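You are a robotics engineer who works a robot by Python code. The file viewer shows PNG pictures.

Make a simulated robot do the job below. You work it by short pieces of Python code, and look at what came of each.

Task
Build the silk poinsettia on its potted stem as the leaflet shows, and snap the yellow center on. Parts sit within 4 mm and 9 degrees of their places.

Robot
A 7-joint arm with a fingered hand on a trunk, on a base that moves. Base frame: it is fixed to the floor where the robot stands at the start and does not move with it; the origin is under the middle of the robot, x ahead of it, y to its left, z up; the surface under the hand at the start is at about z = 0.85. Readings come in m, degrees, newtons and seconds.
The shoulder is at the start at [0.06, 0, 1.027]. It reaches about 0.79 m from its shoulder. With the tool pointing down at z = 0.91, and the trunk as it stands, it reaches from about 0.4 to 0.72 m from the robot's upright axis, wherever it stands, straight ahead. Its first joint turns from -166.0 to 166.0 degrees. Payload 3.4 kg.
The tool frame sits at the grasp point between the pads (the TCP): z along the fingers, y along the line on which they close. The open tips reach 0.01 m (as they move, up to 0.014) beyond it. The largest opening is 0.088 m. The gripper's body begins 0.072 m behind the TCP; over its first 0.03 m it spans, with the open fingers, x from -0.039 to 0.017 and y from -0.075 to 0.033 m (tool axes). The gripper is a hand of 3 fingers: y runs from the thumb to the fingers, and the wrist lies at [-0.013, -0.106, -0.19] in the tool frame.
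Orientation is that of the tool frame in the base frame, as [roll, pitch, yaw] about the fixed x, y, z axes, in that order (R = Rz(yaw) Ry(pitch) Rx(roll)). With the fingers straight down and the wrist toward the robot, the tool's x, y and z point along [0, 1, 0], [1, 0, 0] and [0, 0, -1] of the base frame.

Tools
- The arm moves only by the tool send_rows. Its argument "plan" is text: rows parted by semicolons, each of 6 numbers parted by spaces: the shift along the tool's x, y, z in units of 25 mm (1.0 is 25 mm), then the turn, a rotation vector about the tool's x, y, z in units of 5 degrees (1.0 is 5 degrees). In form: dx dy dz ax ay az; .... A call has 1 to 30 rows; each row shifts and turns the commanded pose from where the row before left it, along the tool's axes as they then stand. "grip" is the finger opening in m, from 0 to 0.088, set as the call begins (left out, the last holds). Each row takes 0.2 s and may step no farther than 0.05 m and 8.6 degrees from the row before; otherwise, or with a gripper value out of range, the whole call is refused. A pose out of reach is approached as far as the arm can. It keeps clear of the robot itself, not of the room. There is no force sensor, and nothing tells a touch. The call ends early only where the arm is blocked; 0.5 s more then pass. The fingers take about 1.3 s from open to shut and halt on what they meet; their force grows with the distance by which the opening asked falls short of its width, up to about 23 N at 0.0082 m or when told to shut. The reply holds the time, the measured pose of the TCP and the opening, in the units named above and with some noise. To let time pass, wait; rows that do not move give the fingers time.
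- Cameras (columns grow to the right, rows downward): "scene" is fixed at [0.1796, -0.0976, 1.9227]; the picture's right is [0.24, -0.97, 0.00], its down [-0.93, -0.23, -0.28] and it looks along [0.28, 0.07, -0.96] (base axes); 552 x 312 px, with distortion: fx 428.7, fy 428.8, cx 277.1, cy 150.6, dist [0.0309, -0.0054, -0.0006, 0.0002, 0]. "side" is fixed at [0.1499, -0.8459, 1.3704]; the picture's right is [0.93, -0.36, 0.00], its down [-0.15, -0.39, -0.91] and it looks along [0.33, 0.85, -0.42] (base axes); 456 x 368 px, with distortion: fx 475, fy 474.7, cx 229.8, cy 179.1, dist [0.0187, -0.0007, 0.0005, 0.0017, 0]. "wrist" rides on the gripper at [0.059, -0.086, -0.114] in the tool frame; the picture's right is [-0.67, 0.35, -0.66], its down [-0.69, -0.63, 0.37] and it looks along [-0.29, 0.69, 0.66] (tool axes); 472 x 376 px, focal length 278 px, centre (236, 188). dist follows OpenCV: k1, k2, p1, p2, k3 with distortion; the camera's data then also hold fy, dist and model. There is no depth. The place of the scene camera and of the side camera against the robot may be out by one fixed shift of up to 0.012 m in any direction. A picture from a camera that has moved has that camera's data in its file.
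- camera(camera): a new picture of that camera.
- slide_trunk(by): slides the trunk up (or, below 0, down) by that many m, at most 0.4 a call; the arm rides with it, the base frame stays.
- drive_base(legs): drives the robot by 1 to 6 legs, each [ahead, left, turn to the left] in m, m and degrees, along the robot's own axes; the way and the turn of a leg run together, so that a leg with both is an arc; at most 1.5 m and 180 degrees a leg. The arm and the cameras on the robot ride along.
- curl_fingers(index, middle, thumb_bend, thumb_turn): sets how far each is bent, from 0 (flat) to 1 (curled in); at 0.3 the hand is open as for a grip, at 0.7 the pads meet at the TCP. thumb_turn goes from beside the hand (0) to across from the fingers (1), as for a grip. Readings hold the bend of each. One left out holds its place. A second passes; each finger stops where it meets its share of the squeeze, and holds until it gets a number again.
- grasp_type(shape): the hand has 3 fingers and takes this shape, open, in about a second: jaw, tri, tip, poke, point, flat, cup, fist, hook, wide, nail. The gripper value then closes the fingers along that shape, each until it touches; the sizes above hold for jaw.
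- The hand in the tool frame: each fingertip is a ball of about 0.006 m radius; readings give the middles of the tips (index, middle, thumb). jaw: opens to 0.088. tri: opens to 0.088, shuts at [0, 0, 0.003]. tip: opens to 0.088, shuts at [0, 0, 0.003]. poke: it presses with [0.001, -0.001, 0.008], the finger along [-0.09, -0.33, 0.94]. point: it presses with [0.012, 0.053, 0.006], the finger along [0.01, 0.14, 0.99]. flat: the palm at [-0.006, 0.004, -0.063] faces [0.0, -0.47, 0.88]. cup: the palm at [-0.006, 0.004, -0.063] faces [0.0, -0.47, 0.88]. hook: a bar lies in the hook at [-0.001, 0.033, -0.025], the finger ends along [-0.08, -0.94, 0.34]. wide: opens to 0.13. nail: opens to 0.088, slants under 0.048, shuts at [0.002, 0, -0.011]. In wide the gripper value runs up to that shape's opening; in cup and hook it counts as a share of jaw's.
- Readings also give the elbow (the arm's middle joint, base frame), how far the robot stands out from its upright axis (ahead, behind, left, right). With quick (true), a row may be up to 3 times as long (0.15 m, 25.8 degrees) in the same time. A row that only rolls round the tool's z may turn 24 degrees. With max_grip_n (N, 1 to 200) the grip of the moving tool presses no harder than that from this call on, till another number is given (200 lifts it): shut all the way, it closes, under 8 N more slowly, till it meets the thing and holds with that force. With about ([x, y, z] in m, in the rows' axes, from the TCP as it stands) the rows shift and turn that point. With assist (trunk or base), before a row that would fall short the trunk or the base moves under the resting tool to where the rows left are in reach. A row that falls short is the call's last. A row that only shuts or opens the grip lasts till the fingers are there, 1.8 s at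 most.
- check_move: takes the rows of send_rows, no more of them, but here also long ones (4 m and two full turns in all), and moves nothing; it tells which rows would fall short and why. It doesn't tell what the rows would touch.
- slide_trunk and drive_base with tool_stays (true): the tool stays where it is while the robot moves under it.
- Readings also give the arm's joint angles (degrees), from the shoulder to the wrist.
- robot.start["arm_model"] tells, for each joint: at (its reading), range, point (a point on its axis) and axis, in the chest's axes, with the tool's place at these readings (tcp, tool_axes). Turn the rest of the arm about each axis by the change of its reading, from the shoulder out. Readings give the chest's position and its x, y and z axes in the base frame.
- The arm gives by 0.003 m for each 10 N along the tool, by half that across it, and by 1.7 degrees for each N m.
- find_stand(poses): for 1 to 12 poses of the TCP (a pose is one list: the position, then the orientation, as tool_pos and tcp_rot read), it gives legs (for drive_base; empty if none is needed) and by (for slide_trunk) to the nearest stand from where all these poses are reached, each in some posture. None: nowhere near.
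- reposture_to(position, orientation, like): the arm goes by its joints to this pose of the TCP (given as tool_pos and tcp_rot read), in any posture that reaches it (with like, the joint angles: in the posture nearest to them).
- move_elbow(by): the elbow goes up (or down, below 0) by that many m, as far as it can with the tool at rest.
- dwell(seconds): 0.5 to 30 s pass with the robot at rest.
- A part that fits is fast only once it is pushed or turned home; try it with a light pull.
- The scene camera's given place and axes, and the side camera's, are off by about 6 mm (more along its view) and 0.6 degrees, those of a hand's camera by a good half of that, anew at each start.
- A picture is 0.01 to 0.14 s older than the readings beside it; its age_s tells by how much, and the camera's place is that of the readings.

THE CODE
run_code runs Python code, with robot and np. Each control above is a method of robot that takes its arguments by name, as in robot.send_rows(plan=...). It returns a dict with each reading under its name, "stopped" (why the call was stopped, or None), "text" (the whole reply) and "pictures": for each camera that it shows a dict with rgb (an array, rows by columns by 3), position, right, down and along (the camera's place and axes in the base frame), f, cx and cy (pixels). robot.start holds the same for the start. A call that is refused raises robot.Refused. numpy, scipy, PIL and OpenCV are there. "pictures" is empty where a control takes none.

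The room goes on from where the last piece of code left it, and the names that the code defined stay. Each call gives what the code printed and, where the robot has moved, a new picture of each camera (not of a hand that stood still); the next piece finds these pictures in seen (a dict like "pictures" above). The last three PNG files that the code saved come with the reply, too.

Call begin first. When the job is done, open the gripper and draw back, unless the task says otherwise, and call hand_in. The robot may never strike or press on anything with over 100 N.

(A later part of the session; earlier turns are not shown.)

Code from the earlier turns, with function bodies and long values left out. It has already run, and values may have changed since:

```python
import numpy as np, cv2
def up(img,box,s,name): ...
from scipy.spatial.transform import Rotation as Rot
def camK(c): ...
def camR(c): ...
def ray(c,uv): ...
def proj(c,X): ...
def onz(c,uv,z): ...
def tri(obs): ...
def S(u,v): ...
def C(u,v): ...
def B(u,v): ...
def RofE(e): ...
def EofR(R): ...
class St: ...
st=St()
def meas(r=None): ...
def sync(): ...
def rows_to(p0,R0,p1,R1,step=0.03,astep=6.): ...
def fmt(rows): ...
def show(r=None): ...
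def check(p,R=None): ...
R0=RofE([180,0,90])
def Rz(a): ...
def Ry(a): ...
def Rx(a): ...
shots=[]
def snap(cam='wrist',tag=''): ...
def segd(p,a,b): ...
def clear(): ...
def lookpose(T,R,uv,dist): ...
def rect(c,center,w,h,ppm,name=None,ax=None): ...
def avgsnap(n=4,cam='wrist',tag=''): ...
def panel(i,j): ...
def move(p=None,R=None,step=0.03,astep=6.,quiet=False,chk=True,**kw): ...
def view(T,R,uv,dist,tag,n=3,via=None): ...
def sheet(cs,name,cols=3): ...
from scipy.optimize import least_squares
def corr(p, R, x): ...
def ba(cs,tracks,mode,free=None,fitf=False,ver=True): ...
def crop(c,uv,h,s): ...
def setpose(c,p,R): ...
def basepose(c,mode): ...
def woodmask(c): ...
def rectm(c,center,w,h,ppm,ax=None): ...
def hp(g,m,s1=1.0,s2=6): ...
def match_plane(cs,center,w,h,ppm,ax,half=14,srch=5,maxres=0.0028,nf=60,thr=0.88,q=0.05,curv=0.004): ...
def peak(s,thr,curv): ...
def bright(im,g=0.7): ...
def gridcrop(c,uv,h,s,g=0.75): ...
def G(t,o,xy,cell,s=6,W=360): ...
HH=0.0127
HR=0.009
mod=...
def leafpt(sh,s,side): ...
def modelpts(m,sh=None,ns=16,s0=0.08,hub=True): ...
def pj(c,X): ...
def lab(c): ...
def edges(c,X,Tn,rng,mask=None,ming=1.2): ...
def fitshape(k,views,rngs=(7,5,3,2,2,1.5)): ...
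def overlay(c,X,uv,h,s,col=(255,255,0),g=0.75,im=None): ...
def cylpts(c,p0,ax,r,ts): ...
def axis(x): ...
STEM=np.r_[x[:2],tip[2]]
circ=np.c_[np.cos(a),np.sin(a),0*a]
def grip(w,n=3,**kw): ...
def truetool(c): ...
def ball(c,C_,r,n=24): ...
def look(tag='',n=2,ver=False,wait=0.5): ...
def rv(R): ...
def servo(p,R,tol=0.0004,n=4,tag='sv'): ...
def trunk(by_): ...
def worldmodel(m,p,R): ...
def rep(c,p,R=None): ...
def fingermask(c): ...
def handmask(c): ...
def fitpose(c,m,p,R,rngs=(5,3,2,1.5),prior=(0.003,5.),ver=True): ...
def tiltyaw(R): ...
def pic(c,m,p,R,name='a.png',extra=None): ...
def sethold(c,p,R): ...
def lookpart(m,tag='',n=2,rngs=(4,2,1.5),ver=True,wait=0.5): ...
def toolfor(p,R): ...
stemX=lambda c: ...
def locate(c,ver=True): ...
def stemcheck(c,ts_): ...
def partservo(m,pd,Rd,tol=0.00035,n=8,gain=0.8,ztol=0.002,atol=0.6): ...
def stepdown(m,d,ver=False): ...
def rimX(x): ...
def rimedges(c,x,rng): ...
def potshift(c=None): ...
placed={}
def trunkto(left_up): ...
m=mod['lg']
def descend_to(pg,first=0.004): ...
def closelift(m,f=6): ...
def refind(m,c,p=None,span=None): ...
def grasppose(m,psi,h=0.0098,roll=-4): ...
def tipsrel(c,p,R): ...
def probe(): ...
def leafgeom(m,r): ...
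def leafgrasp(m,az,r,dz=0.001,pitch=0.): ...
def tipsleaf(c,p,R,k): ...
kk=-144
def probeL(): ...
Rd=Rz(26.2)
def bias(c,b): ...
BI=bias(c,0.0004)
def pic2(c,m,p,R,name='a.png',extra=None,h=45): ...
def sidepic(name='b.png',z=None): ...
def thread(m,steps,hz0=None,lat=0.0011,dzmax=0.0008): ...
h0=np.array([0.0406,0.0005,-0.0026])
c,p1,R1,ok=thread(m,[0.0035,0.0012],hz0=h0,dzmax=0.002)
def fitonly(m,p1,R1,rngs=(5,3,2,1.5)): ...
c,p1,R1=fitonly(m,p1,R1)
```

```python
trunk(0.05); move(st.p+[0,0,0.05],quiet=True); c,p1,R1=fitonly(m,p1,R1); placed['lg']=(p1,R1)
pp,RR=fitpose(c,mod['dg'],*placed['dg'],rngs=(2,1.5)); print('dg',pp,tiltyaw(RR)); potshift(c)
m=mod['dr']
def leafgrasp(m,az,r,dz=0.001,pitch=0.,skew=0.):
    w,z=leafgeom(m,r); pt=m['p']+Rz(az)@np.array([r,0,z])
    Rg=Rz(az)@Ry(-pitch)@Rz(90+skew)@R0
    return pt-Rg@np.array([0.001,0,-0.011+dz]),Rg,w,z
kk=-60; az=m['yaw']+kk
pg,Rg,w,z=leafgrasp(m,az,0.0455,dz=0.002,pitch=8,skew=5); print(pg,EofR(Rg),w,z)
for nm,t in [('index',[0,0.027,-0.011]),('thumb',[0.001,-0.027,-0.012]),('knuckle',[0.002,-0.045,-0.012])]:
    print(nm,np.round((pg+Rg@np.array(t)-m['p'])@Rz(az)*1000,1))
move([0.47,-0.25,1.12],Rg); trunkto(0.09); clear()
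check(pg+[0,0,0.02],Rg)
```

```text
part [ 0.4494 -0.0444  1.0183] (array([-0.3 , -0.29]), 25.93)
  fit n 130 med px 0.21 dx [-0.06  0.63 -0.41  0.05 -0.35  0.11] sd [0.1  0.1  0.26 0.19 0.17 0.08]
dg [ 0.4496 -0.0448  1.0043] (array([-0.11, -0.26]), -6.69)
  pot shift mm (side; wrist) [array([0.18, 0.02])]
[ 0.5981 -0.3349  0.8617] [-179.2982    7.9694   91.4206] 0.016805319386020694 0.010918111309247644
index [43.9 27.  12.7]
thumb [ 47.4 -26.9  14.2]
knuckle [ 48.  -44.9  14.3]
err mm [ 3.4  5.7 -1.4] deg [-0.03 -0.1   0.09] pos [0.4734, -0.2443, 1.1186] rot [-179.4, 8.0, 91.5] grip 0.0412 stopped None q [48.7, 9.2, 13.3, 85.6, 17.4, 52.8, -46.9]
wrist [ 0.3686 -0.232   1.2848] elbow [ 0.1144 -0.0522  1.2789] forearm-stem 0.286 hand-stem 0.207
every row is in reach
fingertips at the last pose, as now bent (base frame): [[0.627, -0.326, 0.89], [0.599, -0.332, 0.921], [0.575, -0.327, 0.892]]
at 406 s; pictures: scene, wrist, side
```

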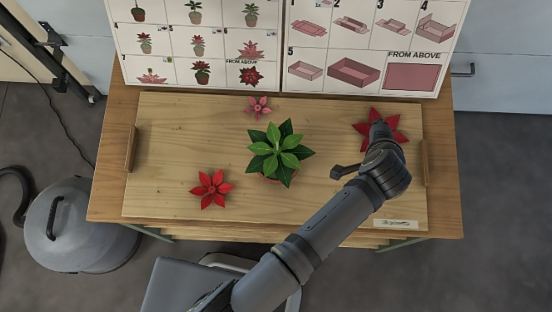

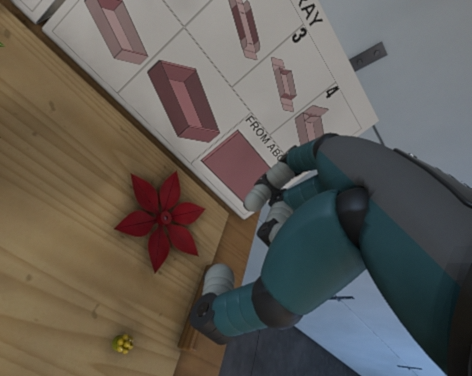

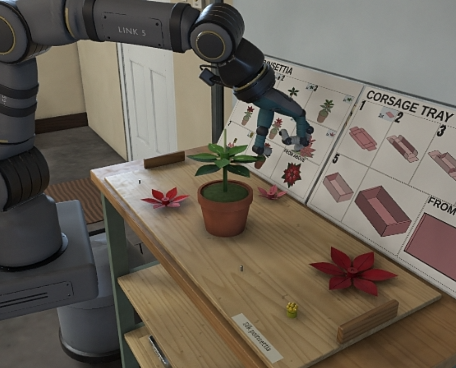

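```python
move([0.58,-0.32,0.97],Rg,grip=0.044); clear()
c=look(); move(st.p+(pg+[0,0,0.03]-c['Tp']),Rg); clear()
c=servo(pg+[0,0,0.024],Rg,tol=0.0007,n=4)
trunk(pg[2]+0.008-c['Tp'][2]); c,p1,R1=probeL()
trunk(pg[2]+0.0005-c['Tp'][2]); c,p1,R1=probeL()
pic(c,m,p1,R1)
```

```text
err mm [ 4.3  7.8 -2.5] deg [-0.03 -0.    0.18] pos [0.5843, -0.3122, 0.9675] rot [-179.3, 8.0, 91.6] grip 0.0438 stopped None q [42.5, 44.8, 12.9, 57.8, 9.5, 44.9, -44.9]
wrist [ 0.4803 -0.3014  1.1587] elbow [ 0.2171 -0.1328  1.1884] forearm-stem 0.220 hand-stem 0.267
err mm [ 5.3  6.4 -2. ] deg [-0.03 -0.    0.18] pos [0.5983, -0.3364, 0.8917] rot [-179.3, 8.0, 91.6] grip 0.0438 stopped None q [42.9, 57.3, 13.2, 50.6, 9.7, 40.3, -48.6]
wrist [ 0.4943 -0.3256  1.0829] elbow [ 0.2371 -0.156   1.1403] forearm-stem 0.213 hand-stem 0.284
 servo err mm [-1.51  1.28 -5.33] deg [ 0.05  0.11 -0.15]
 servo err mm [ 1.9   0.23 -0.34] deg [ 0.06  0.15 -0.13]
 servo err mm [-0.34 -0.06  0.62] deg [ 0.08  0.22 -0.09]
TCP-err [-0.55 -0.54  8.59] cmd 10.9 part [-1.29 -0.21 -0.08] (array([0.05, 0.01]), -33.49) handrot [-0.15 -0.13  0.22]
   tips in leaf frame (r,side,z) index [43.6 27.9 21.4] thumb [ 48.6 -27.2  23.7] grip 0.0438
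TCP-err [-0.28 -0.66  0.32] cmd 2.8 part [-1.02 -0.16 -0.37] (array([-0.01, -0.  ]), -33.51) handrot [-0.14 -0.21  0.2 ]
   tips in leaf frame (r,side,z) index [43.7 28.  13.4] thumb [ 48.7 -27.2  15.7] grip 0.0438
at 415 s; pictures: scene, wrist, side, a.png
```

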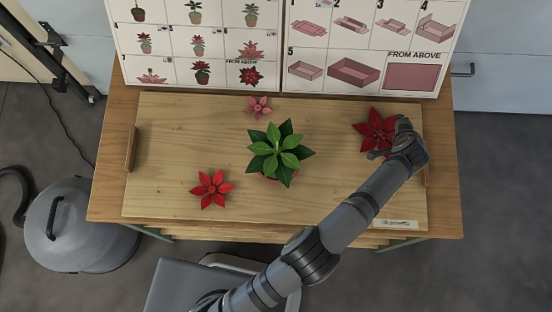

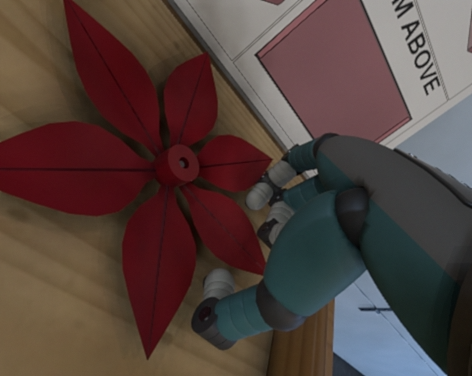

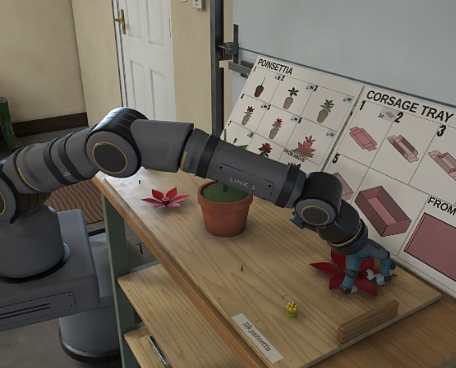

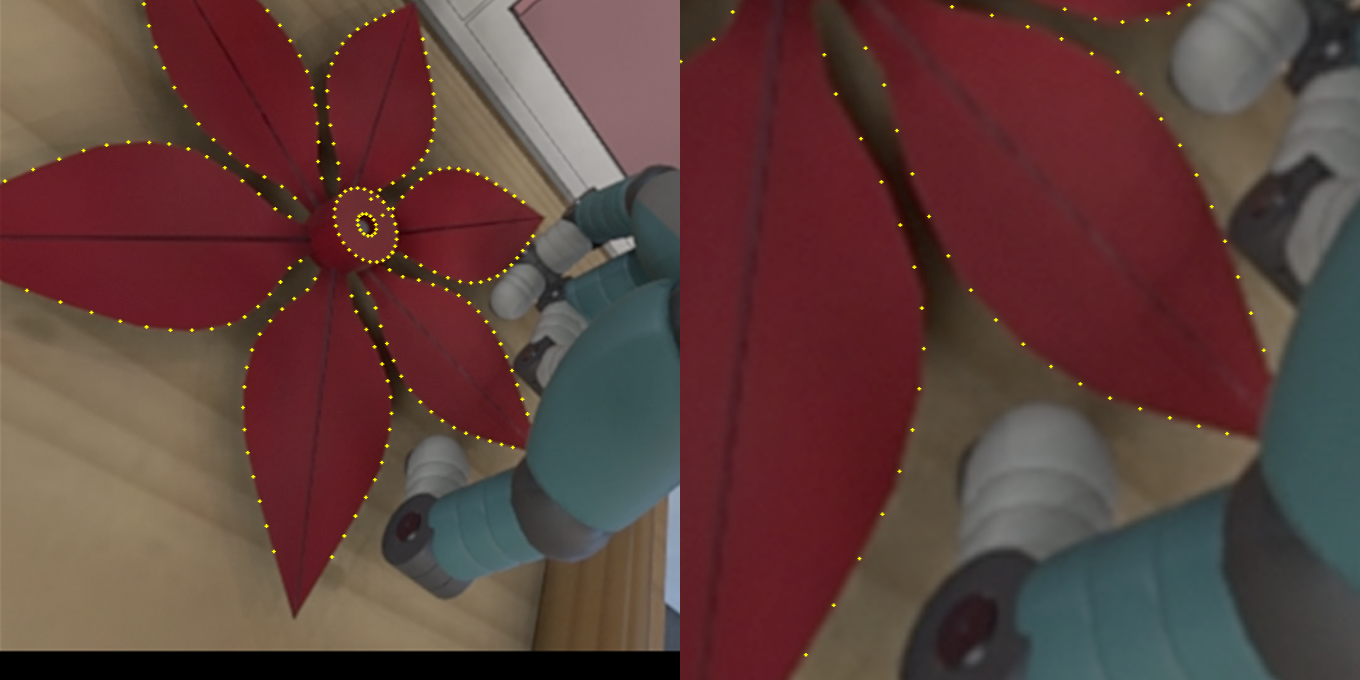

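```python
trunk(-0.0015); c,p1,R1=probeL()
grip(0.0,6,max_grip_n=5); c,p1,R1=probeL(); sethold(c,p1,R1)
for d in [0.006,0.001,-0.001,0.001]:
    trunk(d); c,p1,R1=lookpart(m,ver=False,wait=3,rngs=(7,4,2,1.5)); tipsleaf(c,p1,R1,kk)
pic(c,m,p1,R1)
```

```text
TCP-err [-0.49 -0.78 -0.99] cmd 1.3 part [-1.18 -0.17 -0.24] (array([0.02, 0.03]), -33.45) handrot [-0.15 -0.18  0.19]
   tips in leaf frame (r,side,z) index [43.9 27.9 11.9] thumb [ 48.8 -27.3  14.3] grip 0.0438
grip 0.0 -> 0.0244 [0.7, 0.99, 0.5, 1.0] [[0.0017, 0.0178, -0.0097], [-0.0071, -0.0033, -0.0473], [0.0009, -0.0205, -0.011]] None
TCP-err [-0.55 -0.89 -0.86] cmd 1.3 part [-1.48  0.91  1.  ] (array([ 5.19, -7.46]), -34.4) handrot [-0.13 -0.19  0.19]
   tips in leaf frame (r,side,z) index [42.9 18.1 16.8] thumb [ 47.6 -19.9  15.2] grip 0.0244
  in hand mm [48.93  3.3  -6.72] axis [-15.5    4.49] | world [ 0.5996 -0.2863  0.8606] (array([ 5.19, -7.46]), -34.4)
  in hand mm [48.84  2.98 -1.93] axis [-9.75  3.9 ] | world [ 0.5991 -0.2868  0.8609] (array([ 4.45, -1.57]), -34.31)
   tips in leaf frame (r,side,z) index [44.4 18.1 17.1] thumb [ 47.9 -19.8  15.5] grip 0.0239
  in hand mm [48.98  2.66 -1.56] axis [-9.21  0.42] | world [ 0.5997 -0.2866  0.8619] (array([ 0.91, -1.09]), -34.3)
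   tips in leaf frame (r,side,z) index [43.3 19.1 16.4] thumb [ 47.8 -18.9  15.7] grip 0.0239
  in hand mm [48.9   2.48 -2.9 ] axis [-10.65   1.66] | world [ 0.5992 -0.2869  0.862 ] (array([ 2.23, -2.54]), -33.71)
   tips in leaf frame (r,side,z) index [43.5 19.7 16.1] thumb [ 47.6 -18.3  16.2] grip 0.0249
  in hand mm [48.69  2.43 -1.88] axis [-9.41  1.94] | world [ 0.5995 -0.2867  0.8618] (array([ 2.42, -1.29]), -33.64)
   tips in leaf frame (r,side,z) index [43.5 19.5 16.2] thumb [ 47.6 -18.5  16. ] grip 0.0249
at 434 s; pictures: scene, wrist, side, a.png
```

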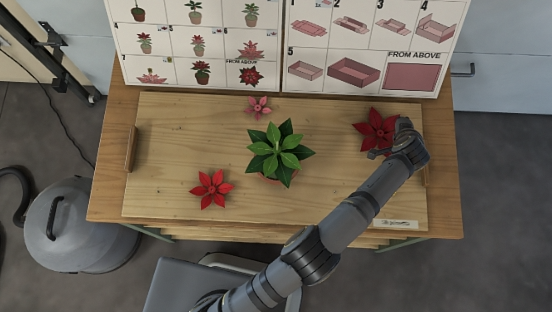

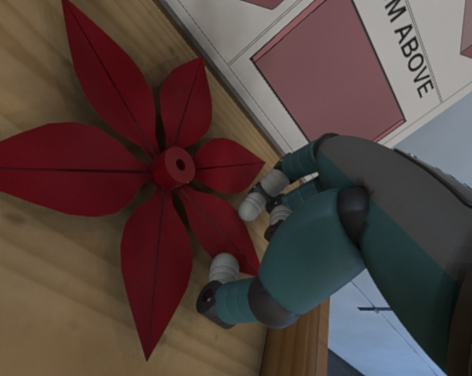

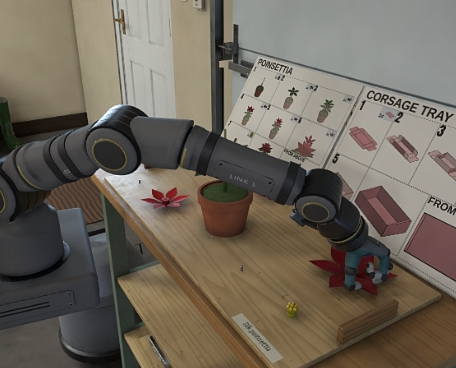

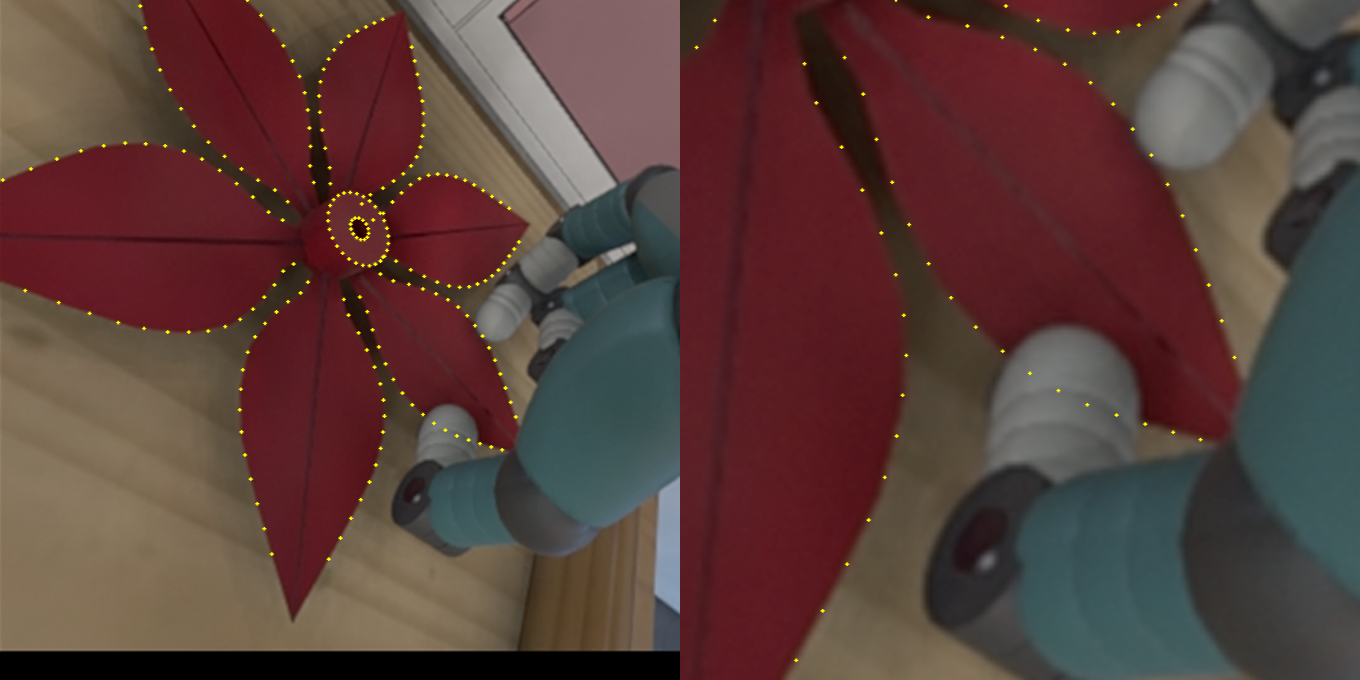

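```python
for d in [0.005,0.004,0.006,0.001,-0.001]:
    trunk(d); c,p1,R1=lookpart(m,ver=False,wait=3,rngs=(7,4,2,1.5)); tipsleaf(c,p1,R1,kk)
pic(c,m,p1,R1)
```

```text
in hand mm [48.79  2.71 -1.71] axis [-9.55  5.28] | world [ 0.599  -0.2868  0.8671] (array([ 5.88, -1.34]), -33.68)
   tips in leaf frame (r,side,z) index [43.3 20.  16.6] thumb [ 48.1 -20.2  14.8] grip 0.0238
  in hand mm [48.95  1.76 -2.12] axis [-9.79  3.32] | world [ 0.5984 -0.2867  0.8716] (array([ 3.91, -1.62]), -32.77)
   tips in leaf frame (r,side,z) index [43.9 19.  17.2] thumb [ 47.3 -18.9  15.3] grip 0.0246
  in hand mm [48.95  1.76 -2.12] axis [-9.78  3.28] | world [ 0.5984 -0.2869  0.8774] (array([ 3.84, -1.65]), -32.74)
   tips in leaf frame (r,side,z) index [43.9 19.  17.2] thumb [ 47.3 -18.9  15.3] grip 0.0246
  in hand mm [49.29  2.69 -2.55] axis [-10.41   2.72] | world [ 0.5995 -0.2855  0.8789] (array([ 3.31, -2.34]), -34.01)
   tips in leaf frame (r,side,z) index [43.8 19.2 17.1] thumb [ 48.  -18.7  15.6] grip 0.0245
  in hand mm [49.28  2.7  -2.54] axis [-10.4   2.7] | world [ 0.5998 -0.2857  0.8778] (array([ 3.2 , -2.31]), -34.06)
   tips in leaf frame (r,side,z) index [43.8 19.2 17.1] thumb [ 48.  -18.7  15.6] grip 0.0245
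at 452 s; pictures: scene, wrist, side, a.png
```

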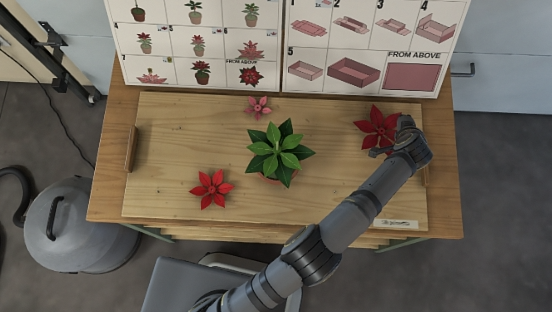

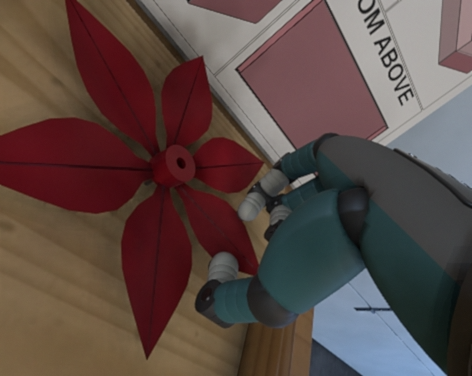

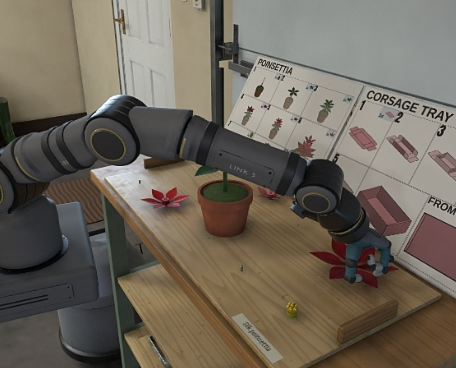

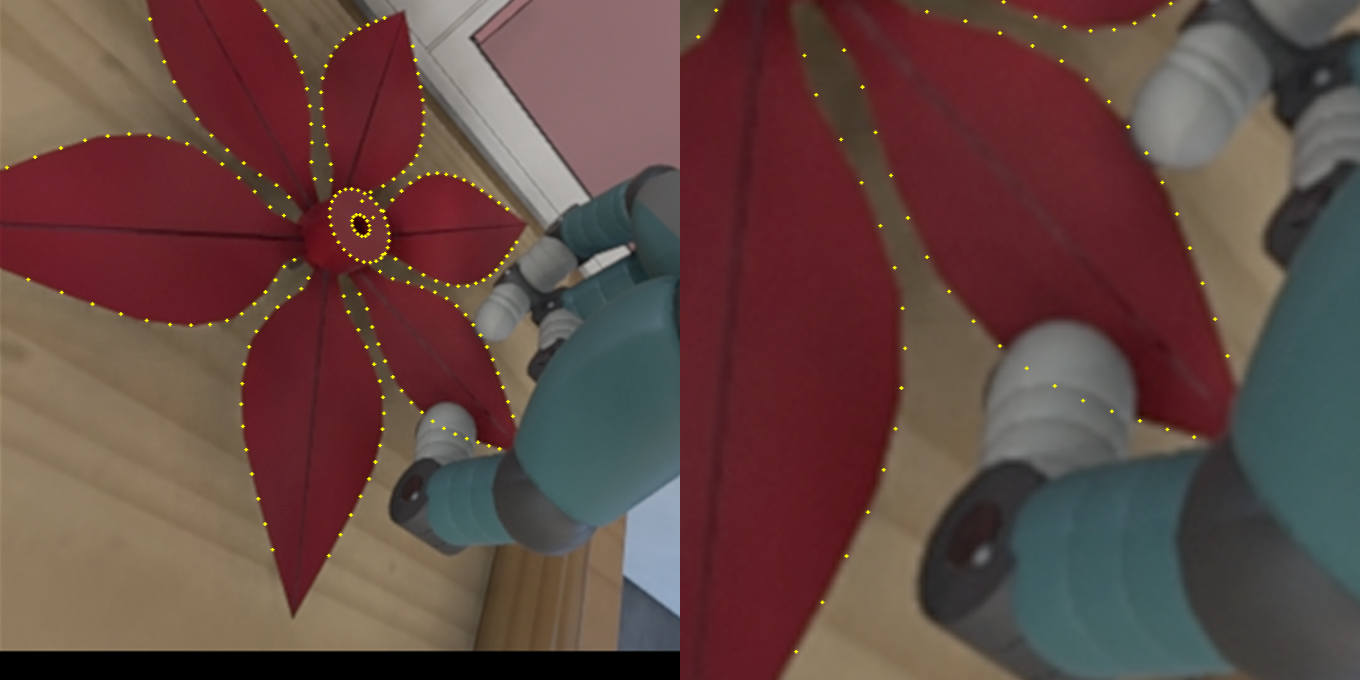

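```python
Rd=Rz(-12.8)
def partmove(p1,R1,pd,Rd,**kw):
    Rn=Rd@R1.T@st.R; move(st.p+(pd-p1)+(st.R-Rn)@st.hp,Rn,**kw)
trunk(0.02); c,p1,R1=lookpart(m,ver=False,rngs=(7,4,2,1.5))
partmove(p1,R1,np.array([0.54,-0.26,0.92]),Rd,step=0.012,astep=3); c,p1,R1=lookpart(m,ver=False,rngs=(7,4,2,1.5)); tipsleaf(c,p1,R1,kk)
assert abs(st.hp[0]-0.049)<0.002 and abs(st.hp[2]+0.002)<0.003
partmove(p1,R1,np.array([0.50,-0.24,1.115]),Rd,step=0.015); c,p1,R1=lookpart(m,ver=False,rngs=(7,4,2,1.5)); tipsleaf(c,p1,R1,kk); clear()
assert abs(st.hp[0]-0.049)<0.002 and abs(st.hp[2]+0.002)<0.003
partmove(p1,R1,STEM+[0,0,0.03],Rd,step=0.015); c,p1,R1=lookpart(m,ver=True,rngs=(7,4,2,1.5)); tipsleaf(c,p1,R1,kk); clear()
BI=bias(c,0.0004)
c,p1,R1=partservo(m,STEM+BI+[0,0,0.010],Rd,tol=0.0006,n=5,atol=1.5); tipsleaf(c,p1,R1,kk)
pic2(c,m,p1,R1,extra=stemX(c)); sidepic();
```

```text
in hand mm [49.3   2.76 -2.46] axis [-10.42   2.73] | world [ 0.6    -0.2857  0.8982] (array([ 3.39, -2.35]), -34.04)
err mm [ 3.3  5.3 -1.3] deg [-0.02 -0.23 -0.08] pos [0.5542, -0.3074, 0.9275] rot [177.1, 10.5, 112.0] grip 0.0245 stopped None q [59.5, 47.6, 30.4, 69.8, 14.8, 41.2, -78.0]
  in hand mm [48.89  1.11 -1.91] axis [-9.7   2.65] | world [ 0.5372 -0.2616  0.9206] (array([-0.3 ,  0.43]), -10.81)
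   tips in leaf frame (r,side,z) index [44.1 19.2 17.2] thumb [ 48.5 -18.9  16.1] grip 0.0245
err mm [ 2.9  6.9 -3.8] deg [-0.14  0.03  0.04] pos [0.515, -0.2848, 1.1191] rot [177.5, 10.0, 110.2] grip 0.0245 stopped None q [59.9, 29.5, 29.5, 60.5, 15.2, 64.2, -64.2]
  in hand mm [49.6   1.14 -2.57] axis [-10.44   2.25] | world [ 0.4997 -0.2386  1.1132] (array([-0.01, -0.66]), -12.89)
   tips in leaf frame (r,side,z) index [44.6 19.4 17.1] thumb [ 47.7 -18.6  16.1] grip 0.0245
wrist [ 0.4013 -0.3064  1.3036] elbow [ 0.1511 -0.1253  1.2547] forearm-stem 0.315 hand-stem 0.260
err mm [ 4.5  7.3 -2.1] deg [ 0.37 -0.14 -0.14] pos [0.4667, -0.091, 1.1173] rot [177.4, 10.2, 110.1] grip 0.0239 stopped None q [59.3, -8.9, 34.3, 104.1, 32.8, 51.3, -61.0]
loc n [227, 25] dx [-0.34  1.95  0.02 -0.22  0.08 -0.17] med 0.43 sd [0.37 0.29 0.11 0.04 0.04 0.02]
  fit n 242 med px 0.41 dx [-0.31  0.05  0.15  0.13 -0.06  0.3 ] sd [0.07 0.03 0.07 0.08 0.07 0.04]
  in hand mm [49.74  0.9  -2.75] axis [-10.54   2.15] | world [ 0.4507 -0.0461  1.1104] (array([-0.25, -0.61]), -12.57)
   tips in leaf frame (r,side,z) index [44.9 19.5 17. ] thumb [ 47.8 -18.5  16. ] grip 0.0239
wrist [ 0.3524 -0.1116  1.3017] elbow [0.072  0.0195 1.3057] forearm-stem 0.252 hand-stem 0.113
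  in hand mm [49.76  0.85 -2.77] axis [-10.6    2.14] | world [ 0.4503 -0.0465  1.1098] (array([-0.37, -0.17]), -12.53)
 part err mm [ -1.03   1.24 -20.59] deg [-0.17  0.37 -0.27] grip 0.0239
  in hand mm [49.83  0.75 -2.77] axis [-10.72   2.18] | world [ 0.4481 -0.0441  1.0898] (array([-0.34, -0.28]), -12.37)
 part err mm [ 1.21 -1.21 -0.53] deg [-0.28  0.34 -0.43] grip 0.0239
  in hand mm [49.79  0.68 -4.19] axis [-9.88  2.96] | world [ 0.4493 -0.0446  1.0911] (array([0.15, 0.77]), -13.24)
 part err mm [-0.04 -0.74 -1.88] deg [ 0.77 -0.15  0.44] grip 0.0236
  in hand mm [49.61  2.07 -2.3 ] axis [-10.44   5.19] | world [ 0.4518 -0.0456  1.0874] (array([2.46, 1.02]), -13.98)
 part err mm [-2.52  0.34  1.89] deg [ 1.04 -2.45  1.15] grip 0.0236
  in hand mm [49.63  2.02 -2.21] axis [-10.26   5.39] | world [ 0.4478 -0.0457  1.0898] (array([0.54, 0.23]), -12.66)
 part err mm [ 1.43  0.44 -0.52] deg [ 0.23 -0.54 -0.14] grip 0.0235
  in hand mm [49.49  0.59 -2.23] axis [-10.02   3.99] | world [ 0.4482 -0.0463  1.0896] (array([-0.85, -0.05]), -11.08)
 part err mm [ 1.06  1.01 -0.38] deg [-0.03  0.85 -1.72] grip 0.0239
   tips in leaf frame (r,side,z) index [46.1 18.3 16.9] thumb [ 48.2 -19.2  16.2] grip 0.0239
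at 470 s; pictures: scene, wrist, side, a.png, b.png
```

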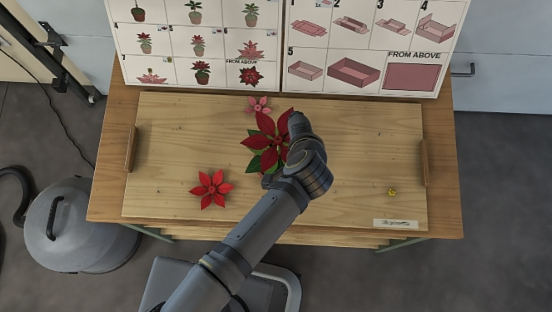

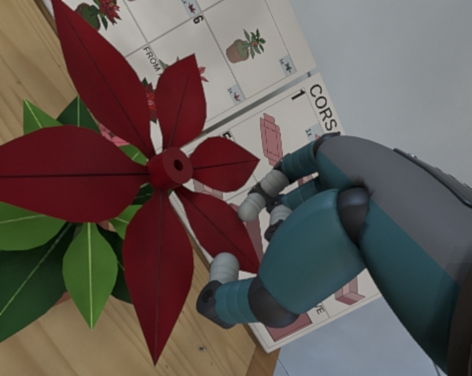

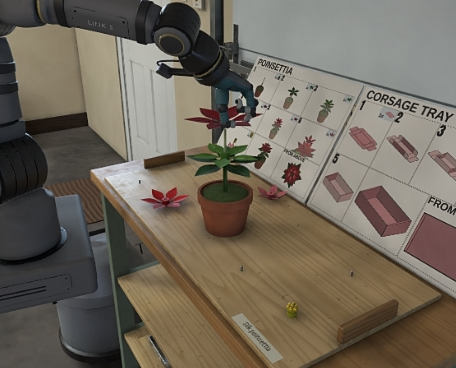

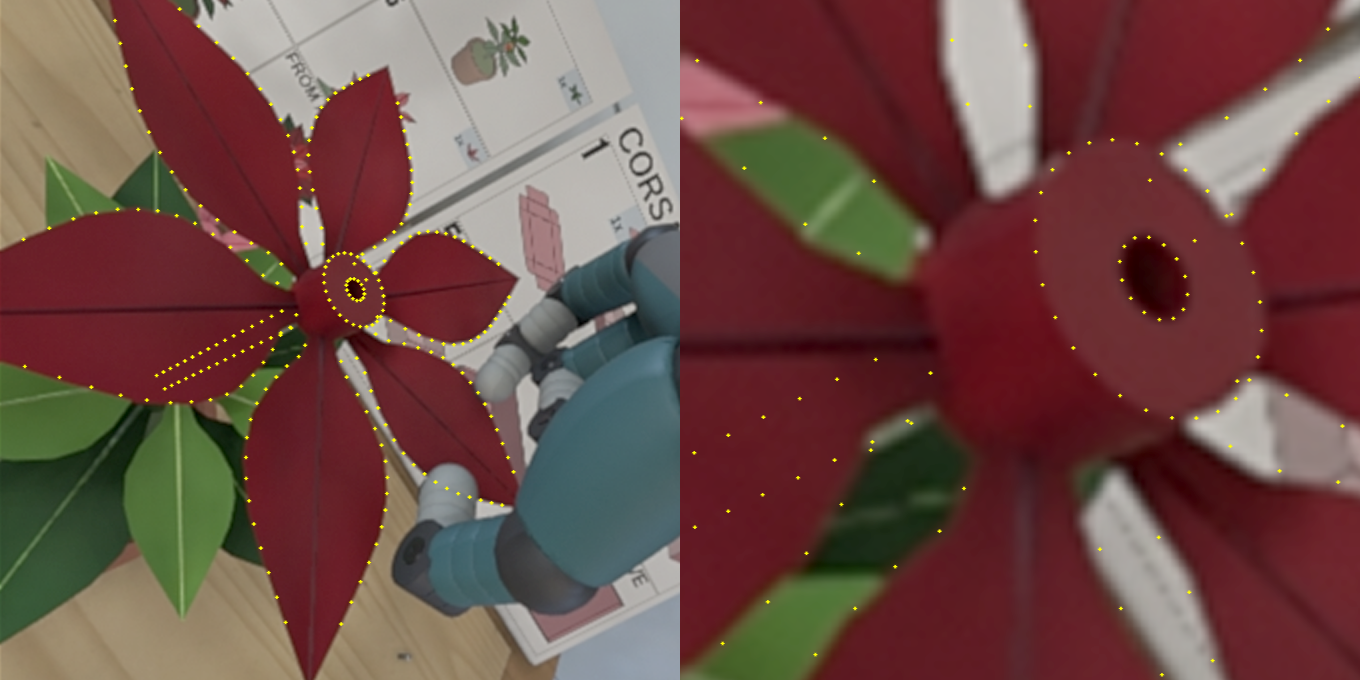

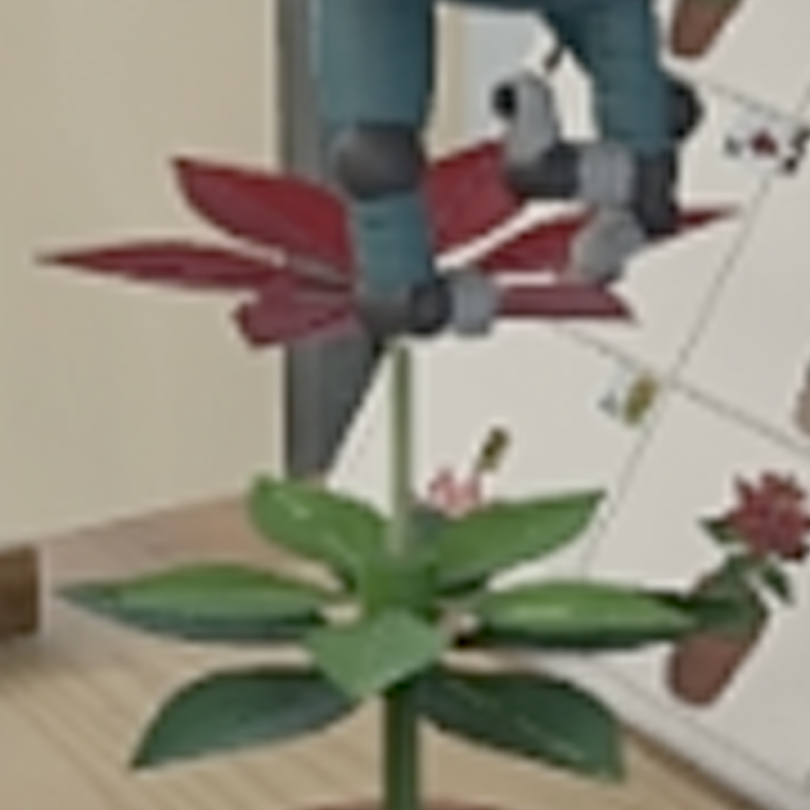

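```python
def partmask(c,m,p,R,dil=4):
    mk=np.zeros((376,472),'u1'); s_=np.linspace(0,1.18,24); sh=m['sh']
    for i in range(m['n']):
        a=leafpt(sh,s_,1); b=leafpt(sh,s_,-1); 
        X=np.vstack([a,b[::-1]])@(R@Rz(360*i/m['n'])).T+p
        cv2.fillPoly(mk,[pj(c,X).round().astype('i4')],255)
    cv2.fillConvexPoly(mk,cv2.convexHull(pj(c,np.vstack([circ*HR,circ*HR+[0,0,HH]])@R.T+p).round().astype('i4')),255)
    return cv2.dilate(mk,np.ones((2*dil+1,)*2,'u1'))
def anchor(c,occl,keys,ver=True):
    # horizontal shift of the placed tiers as seen in this picture (z and tilt fixed)
    mk=handmask(c)&~occl; D=[]
    for k in keys:
        mm=mod[k]; p,R=placed[k]; p=np.r_[STEM[:2],p[2]]; R=Rz(tiltyaw(R)[1]); X0,T0,kind=modelpts(mm,ns=24,hub=False)
        q,nn,ok,g=edges(c,X0@R.T+p,T0@R.T,2.5,mk); D.append((X0[ok],p,R,q[ok],nn[ok])); mk=mk&~partmask(c,mm,p,R,3)
    def res(x): return np.concatenate([((pj(c,X0@(R@Rz(x[2+i])).T+p+np.r_[x[:2],0]/1000)-q)*nn).sum(1)/0.3 for i,(X0,p,R,q,nn) in enumerate(D)]+[x[2:]/1.0,x[:2]/3])
    s=least_squares(res,np.zeros(2+len(D)),loss='cauchy')
    if ver: print('  anchor shift mm',np.round(s.x,2),'n',[len(d[0]) for d in D],'med px %.2f'%(np.median(np.abs(s.fun))*0.3))
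    return np.r_[s.x[:2],0]/1000
placed['dg']=(np.r_[STEM[:2],1.0046],Rz(-6.75)); placed['lg']=(np.r_[STEM[:2],1.0178],Rz(25.93))
anchor(c,partmask(c,m,p1,R1),['lg','dg']); anchor(c,partmask(c,m,p1,R1),['lg'])
print(bias(c,0.001)); locate(c); p2,R2=fitpose(c,m,p1,R1,rngs=(2,1.5))
for s_ in shots[-7:-2]:
    if s_['cam']=='wrist': anchor(s_,partmask(c,m,p1,R1,10),['lg','dg'])
```

```text
anchor shift mm [ 0.16 -0.23  0.16  0.14] n [73, 21] med px 0.22
  anchor shift mm [ 0.15 -0.14  0.17] n [73] med px 0.28
[-0.001  -0.0001  0.    ]
loc n [233, 23] dx [-0.01  0.47  0.56 -0.1  -0.03 -0.03] med 0.49 sd [0.33 0.23 0.08 0.03 0.04 0.02]
  fit n 240 med px 0.39 dx [-0.33 -0.12  0.18  0.08 -0.08  0.04] sd [0.07 0.03 0.07 0.09 0.07 0.04]
  anchor shift mm [ 0.07 -0.19  0.17  0.16] n [65, 18] med px 0.28
  anchor shift mm [-0.12 -0.3   0.12 -0.01] n [48, 15] med px 0.19
  anchor shift mm [-0.04 -0.33  0.12  0.05] n [51, 15] med px 0.22
  anchor shift mm [ 0.08 -0.25  0.11  0.1 ] n [50, 15] med px 0.24
  anchor shift mm [ 0.12 -0.27  0.17  0.14] n [50, 16] med px 0.22
at 470 s; pictures: none, as the robot has not moved
```

```python
def lineup(m,Rd,target,gap=0.0035,tol=0.0006,n=12,xmax=None):
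    for i in range(n):
        c,p,R=lookpart(m,'lu',ver=False,rngs=(6,3,1.5),n=1); e=target+[0,0,gap]-p
        print(' err mm',np.round(e*1000,2),'grip',st.last['grip_width'])
        if xmax and st.hp[0]>xmax: print('creep!'); return c,p,R,False
        if np.linalg.norm(e[:2])<tol and abs(e[2])<0.002: return c,p,R,True
        if e[2]<-0.003: trunk(e[2]); continue
        e[2]=e[2] if e[2]>0.0008 else 0
        move(st.p+0.75*e,quiet=True)
    return c,p,R,False
BI=np.array([-0.0003,-0.00025,0])
c,p1,R1,ok=lineup(m,Rd,STEM+BI,xmax=0.052)
if ok:
    h0=st.hp.copy(); c,p1,R1=stepdown(m,p1[2]-STEM[2]+0.0025); tipsleaf(c,p1,R1,kk)
pic2(c,m,p1,R1,extra=stemX(c))
```

```text
in hand mm [49.47  0.29 -2.43] axis [-10.06   3.88] | world [ 0.4479 -0.0464  1.0898] (array([-0.93, -0.11]), -11.05)
 err mm [ 1.48  0.87 -7.1 ] grip 0.0239
  in hand mm [49.5   0.23 -2.46] axis [-10.11   3.88] | world [ 0.4481 -0.0462  1.0823] (array([-0.93, -0.18]), -10.98)
 err mm [1.3  0.71 0.4 ] grip 0.0239
  in hand mm [49.49  0.19 -2.48] axis [-10.12   3.86] | world [ 0.4491 -0.0457  1.0834] (array([-0.88, -0.16]), -10.99)
 err mm [ 0.27  0.14 -0.69] grip 0.0239
  in hand mm [49.52  0.29 -2.74] axis [-10.46   3.84] | world [ 0.4486 -0.046   1.0769] (array([-0.87, -0.51]), -11.04)
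 -> hole vs tip mm [-1.03 -0.74 -2.37] cmd z 1.0849 TCP z 1.0831 grip 0.024
   tips in leaf frame (r,side,z) index [46.1 18.6 16.7] thumb [ 48.2 -18.9  16.1] grip 0.024
at 474 s; pictures: scene, wrist, side, a.png
```

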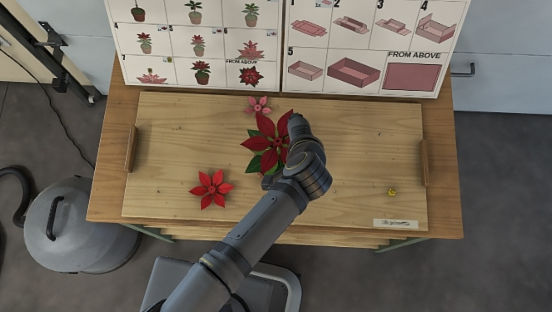

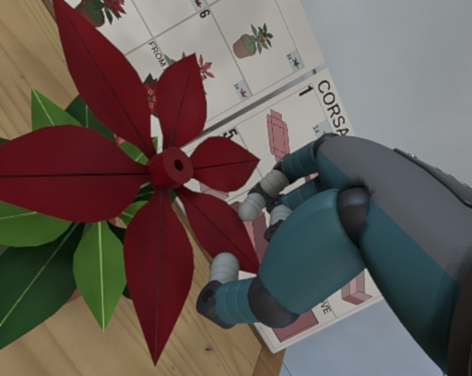

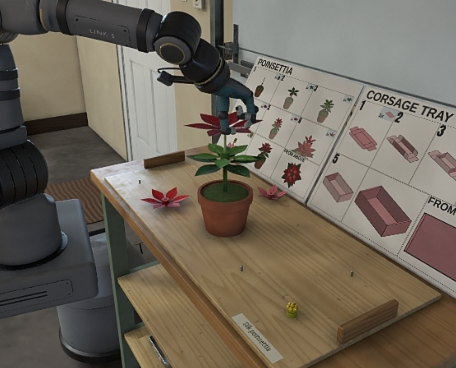

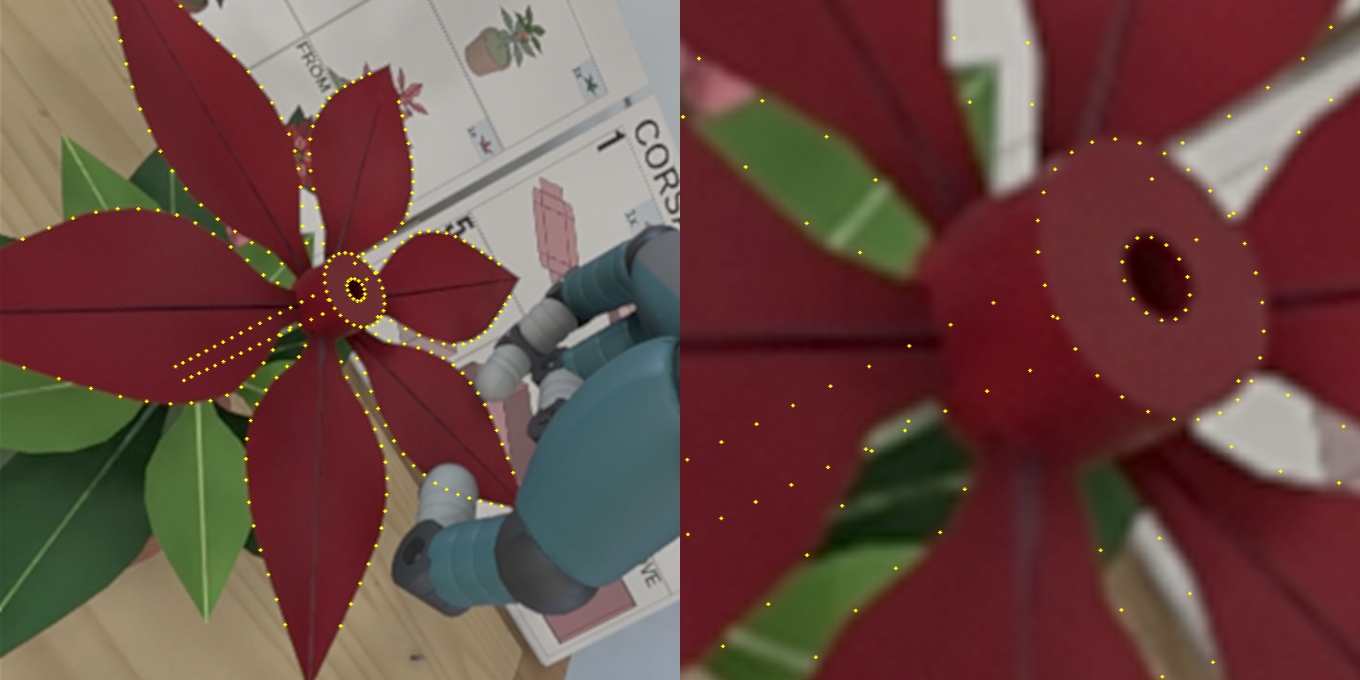

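```python
c,p1,R1,ok=thread(m,[0.002,0.002,0.003,0.004],hz0=h0,dzmax=0.002,lat=0.0016); potshift(c); tipsleaf(c,p1,R1,kk)
pic2(c,m,p1,R1,extra=stemX(c))
```

```text
in hand mm [49.23  1.64 -2.37] axis [-10.47   3.05] | world [ 0.4503 -0.0458  1.0742] (array([-1.55, -0.87]), -10.99)
 -> hole vs tip mm [ 0.67 -0.56 -5.05] cmd z 1.0829 TCP z 1.0805 grip 0.024
  in hand mm [48.76  2.22 -2.62] axis [-10.8    2.59] | world [ 0.4512 -0.0458  1.0732] (array([-1.83, -1.37]), -10.74)
 -> hole vs tip mm [ 1.52 -0.5  -6.08] cmd z 1.0809 TCP z 1.0791 grip 0.024
HALT
  pot shift mm (side; wrist) [array([ 0.04, -0.01])]
   tips in leaf frame (r,side,z) index [45.4 16.7 16.5] thumb [ 47.3 -20.8  16.7] grip 0.024
at 477 s; pictures: scene, wrist, side, a.png
```

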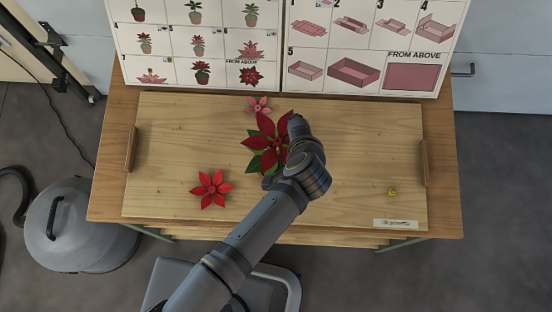

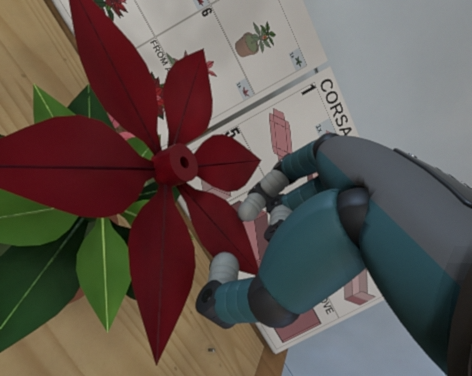

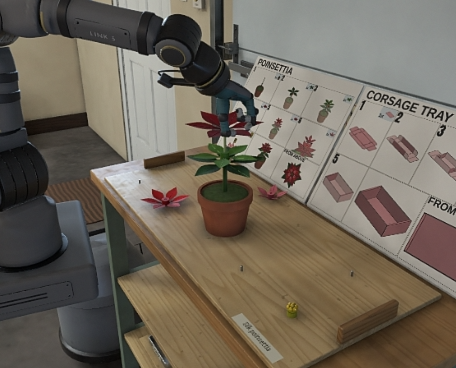

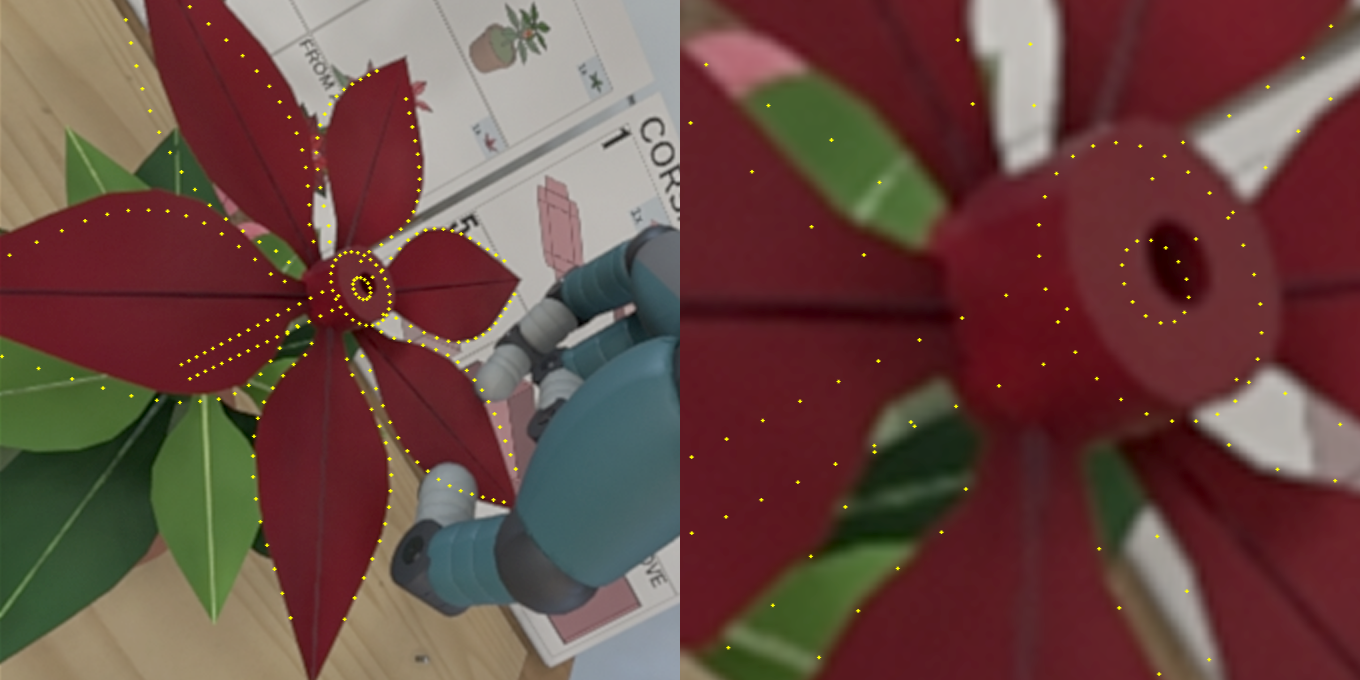

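```python
def robustfit(c,m,p,R,piv=None):
    best=None
    piv=c['Tp']+c['TR']@np.array([0.001,0,-0.006]) if piv is None else piv
    X0,T0,kind=modelpts(m,ns=20); mk=handmask(c)
    for pit in (-4,0,3,6,9):
        dR=Rot.from_rotvec(np.radians(pit)*c['TR'][:,1]).as_matrix()
        p2,R2=fitpose(c,m,piv+dR@(p-piv),dR@R,rngs=(7,4,2.5,1.5),ver=False)
        q,nn,ok,g=edges(c,X0@R2.T+p2,T0@R2.T,1.5,mk); sc_=(np.minimum(g,6)*ok*(np.abs(((pj(c,X0@R2.T+p2)-q)*nn).sum(1))<0.8)).sum()
        if best is None or sc_>best[0]: best=(sc_,p2,R2,ok.sum())
    return best[1],best[2]
pa,Ra=None,None
for s_ in [x for x in shots if x['cam']=='wrist'][-4:]:
    pa,Ra=robustfit(s_,m,s_['Tp']+s_['TR']@h0,s_['TR']@st.hR); print('vs tip',np.round((pa-STEM)*1000,2),tiltyaw(Ra),'in hand',np.round(s_['TR'].T@(pa-s_['Tp'])*1000,2)); anchor(s_,partmask(s_,m,pa,Ra),['lg','dg'])
p1,R1=pa,Ra; sethold(c,p1,R1); tipsleaf(c,p1,R1,kk)
pic2(c,m,p1,R1,extra=stemX(c)); sidepic();
```

```text
vs tip [-0.57 -0.39  4.19] (array([-0.88, -0.16]), -10.99) in hand [49.49  0.19 -2.48]
  anchor shift mm [ 0.33 -0.2   0.15  0.19] n [68, 20] med px 0.23
vs tip [-1.03 -0.74 -2.37] (array([-0.87, -0.51]), -11.04) in hand [49.52  0.29 -2.74]
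  anchor shift mm [ 0.04 -0.13  0.09  0.07] n [60, 18] med px 0.24
vs tip [-0.52 -0.06 -2.92] (array([ 0.07, -2.72]), -11.61) in hand [49.72  0.9  -4.69]
  anchor shift mm [ 0.14 -0.2   0.08  0.12] n [60, 21] med px 0.20
vs tip [-0.53  0.32 -2.84] (array([ 0.84, -4.23]), -11.46) in hand [49.65  0.9  -6.2 ]
  anchor shift mm [0.05 0.06 0.16 0.18] n [61, 22] med px 0.24
  in hand mm [49.65  0.9  -6.2 ] axis [-14.35   3.99] | world [ 0.4491 -0.045   1.0764] (array([ 0.84, -4.23]), -11.46)
   tips in leaf frame (r,side,z) index [45.7 18.6 16.7] thumb [ 48.2 -18.9  15.9] grip 0.024
at 477 s; pictures: a.png, b.png
```

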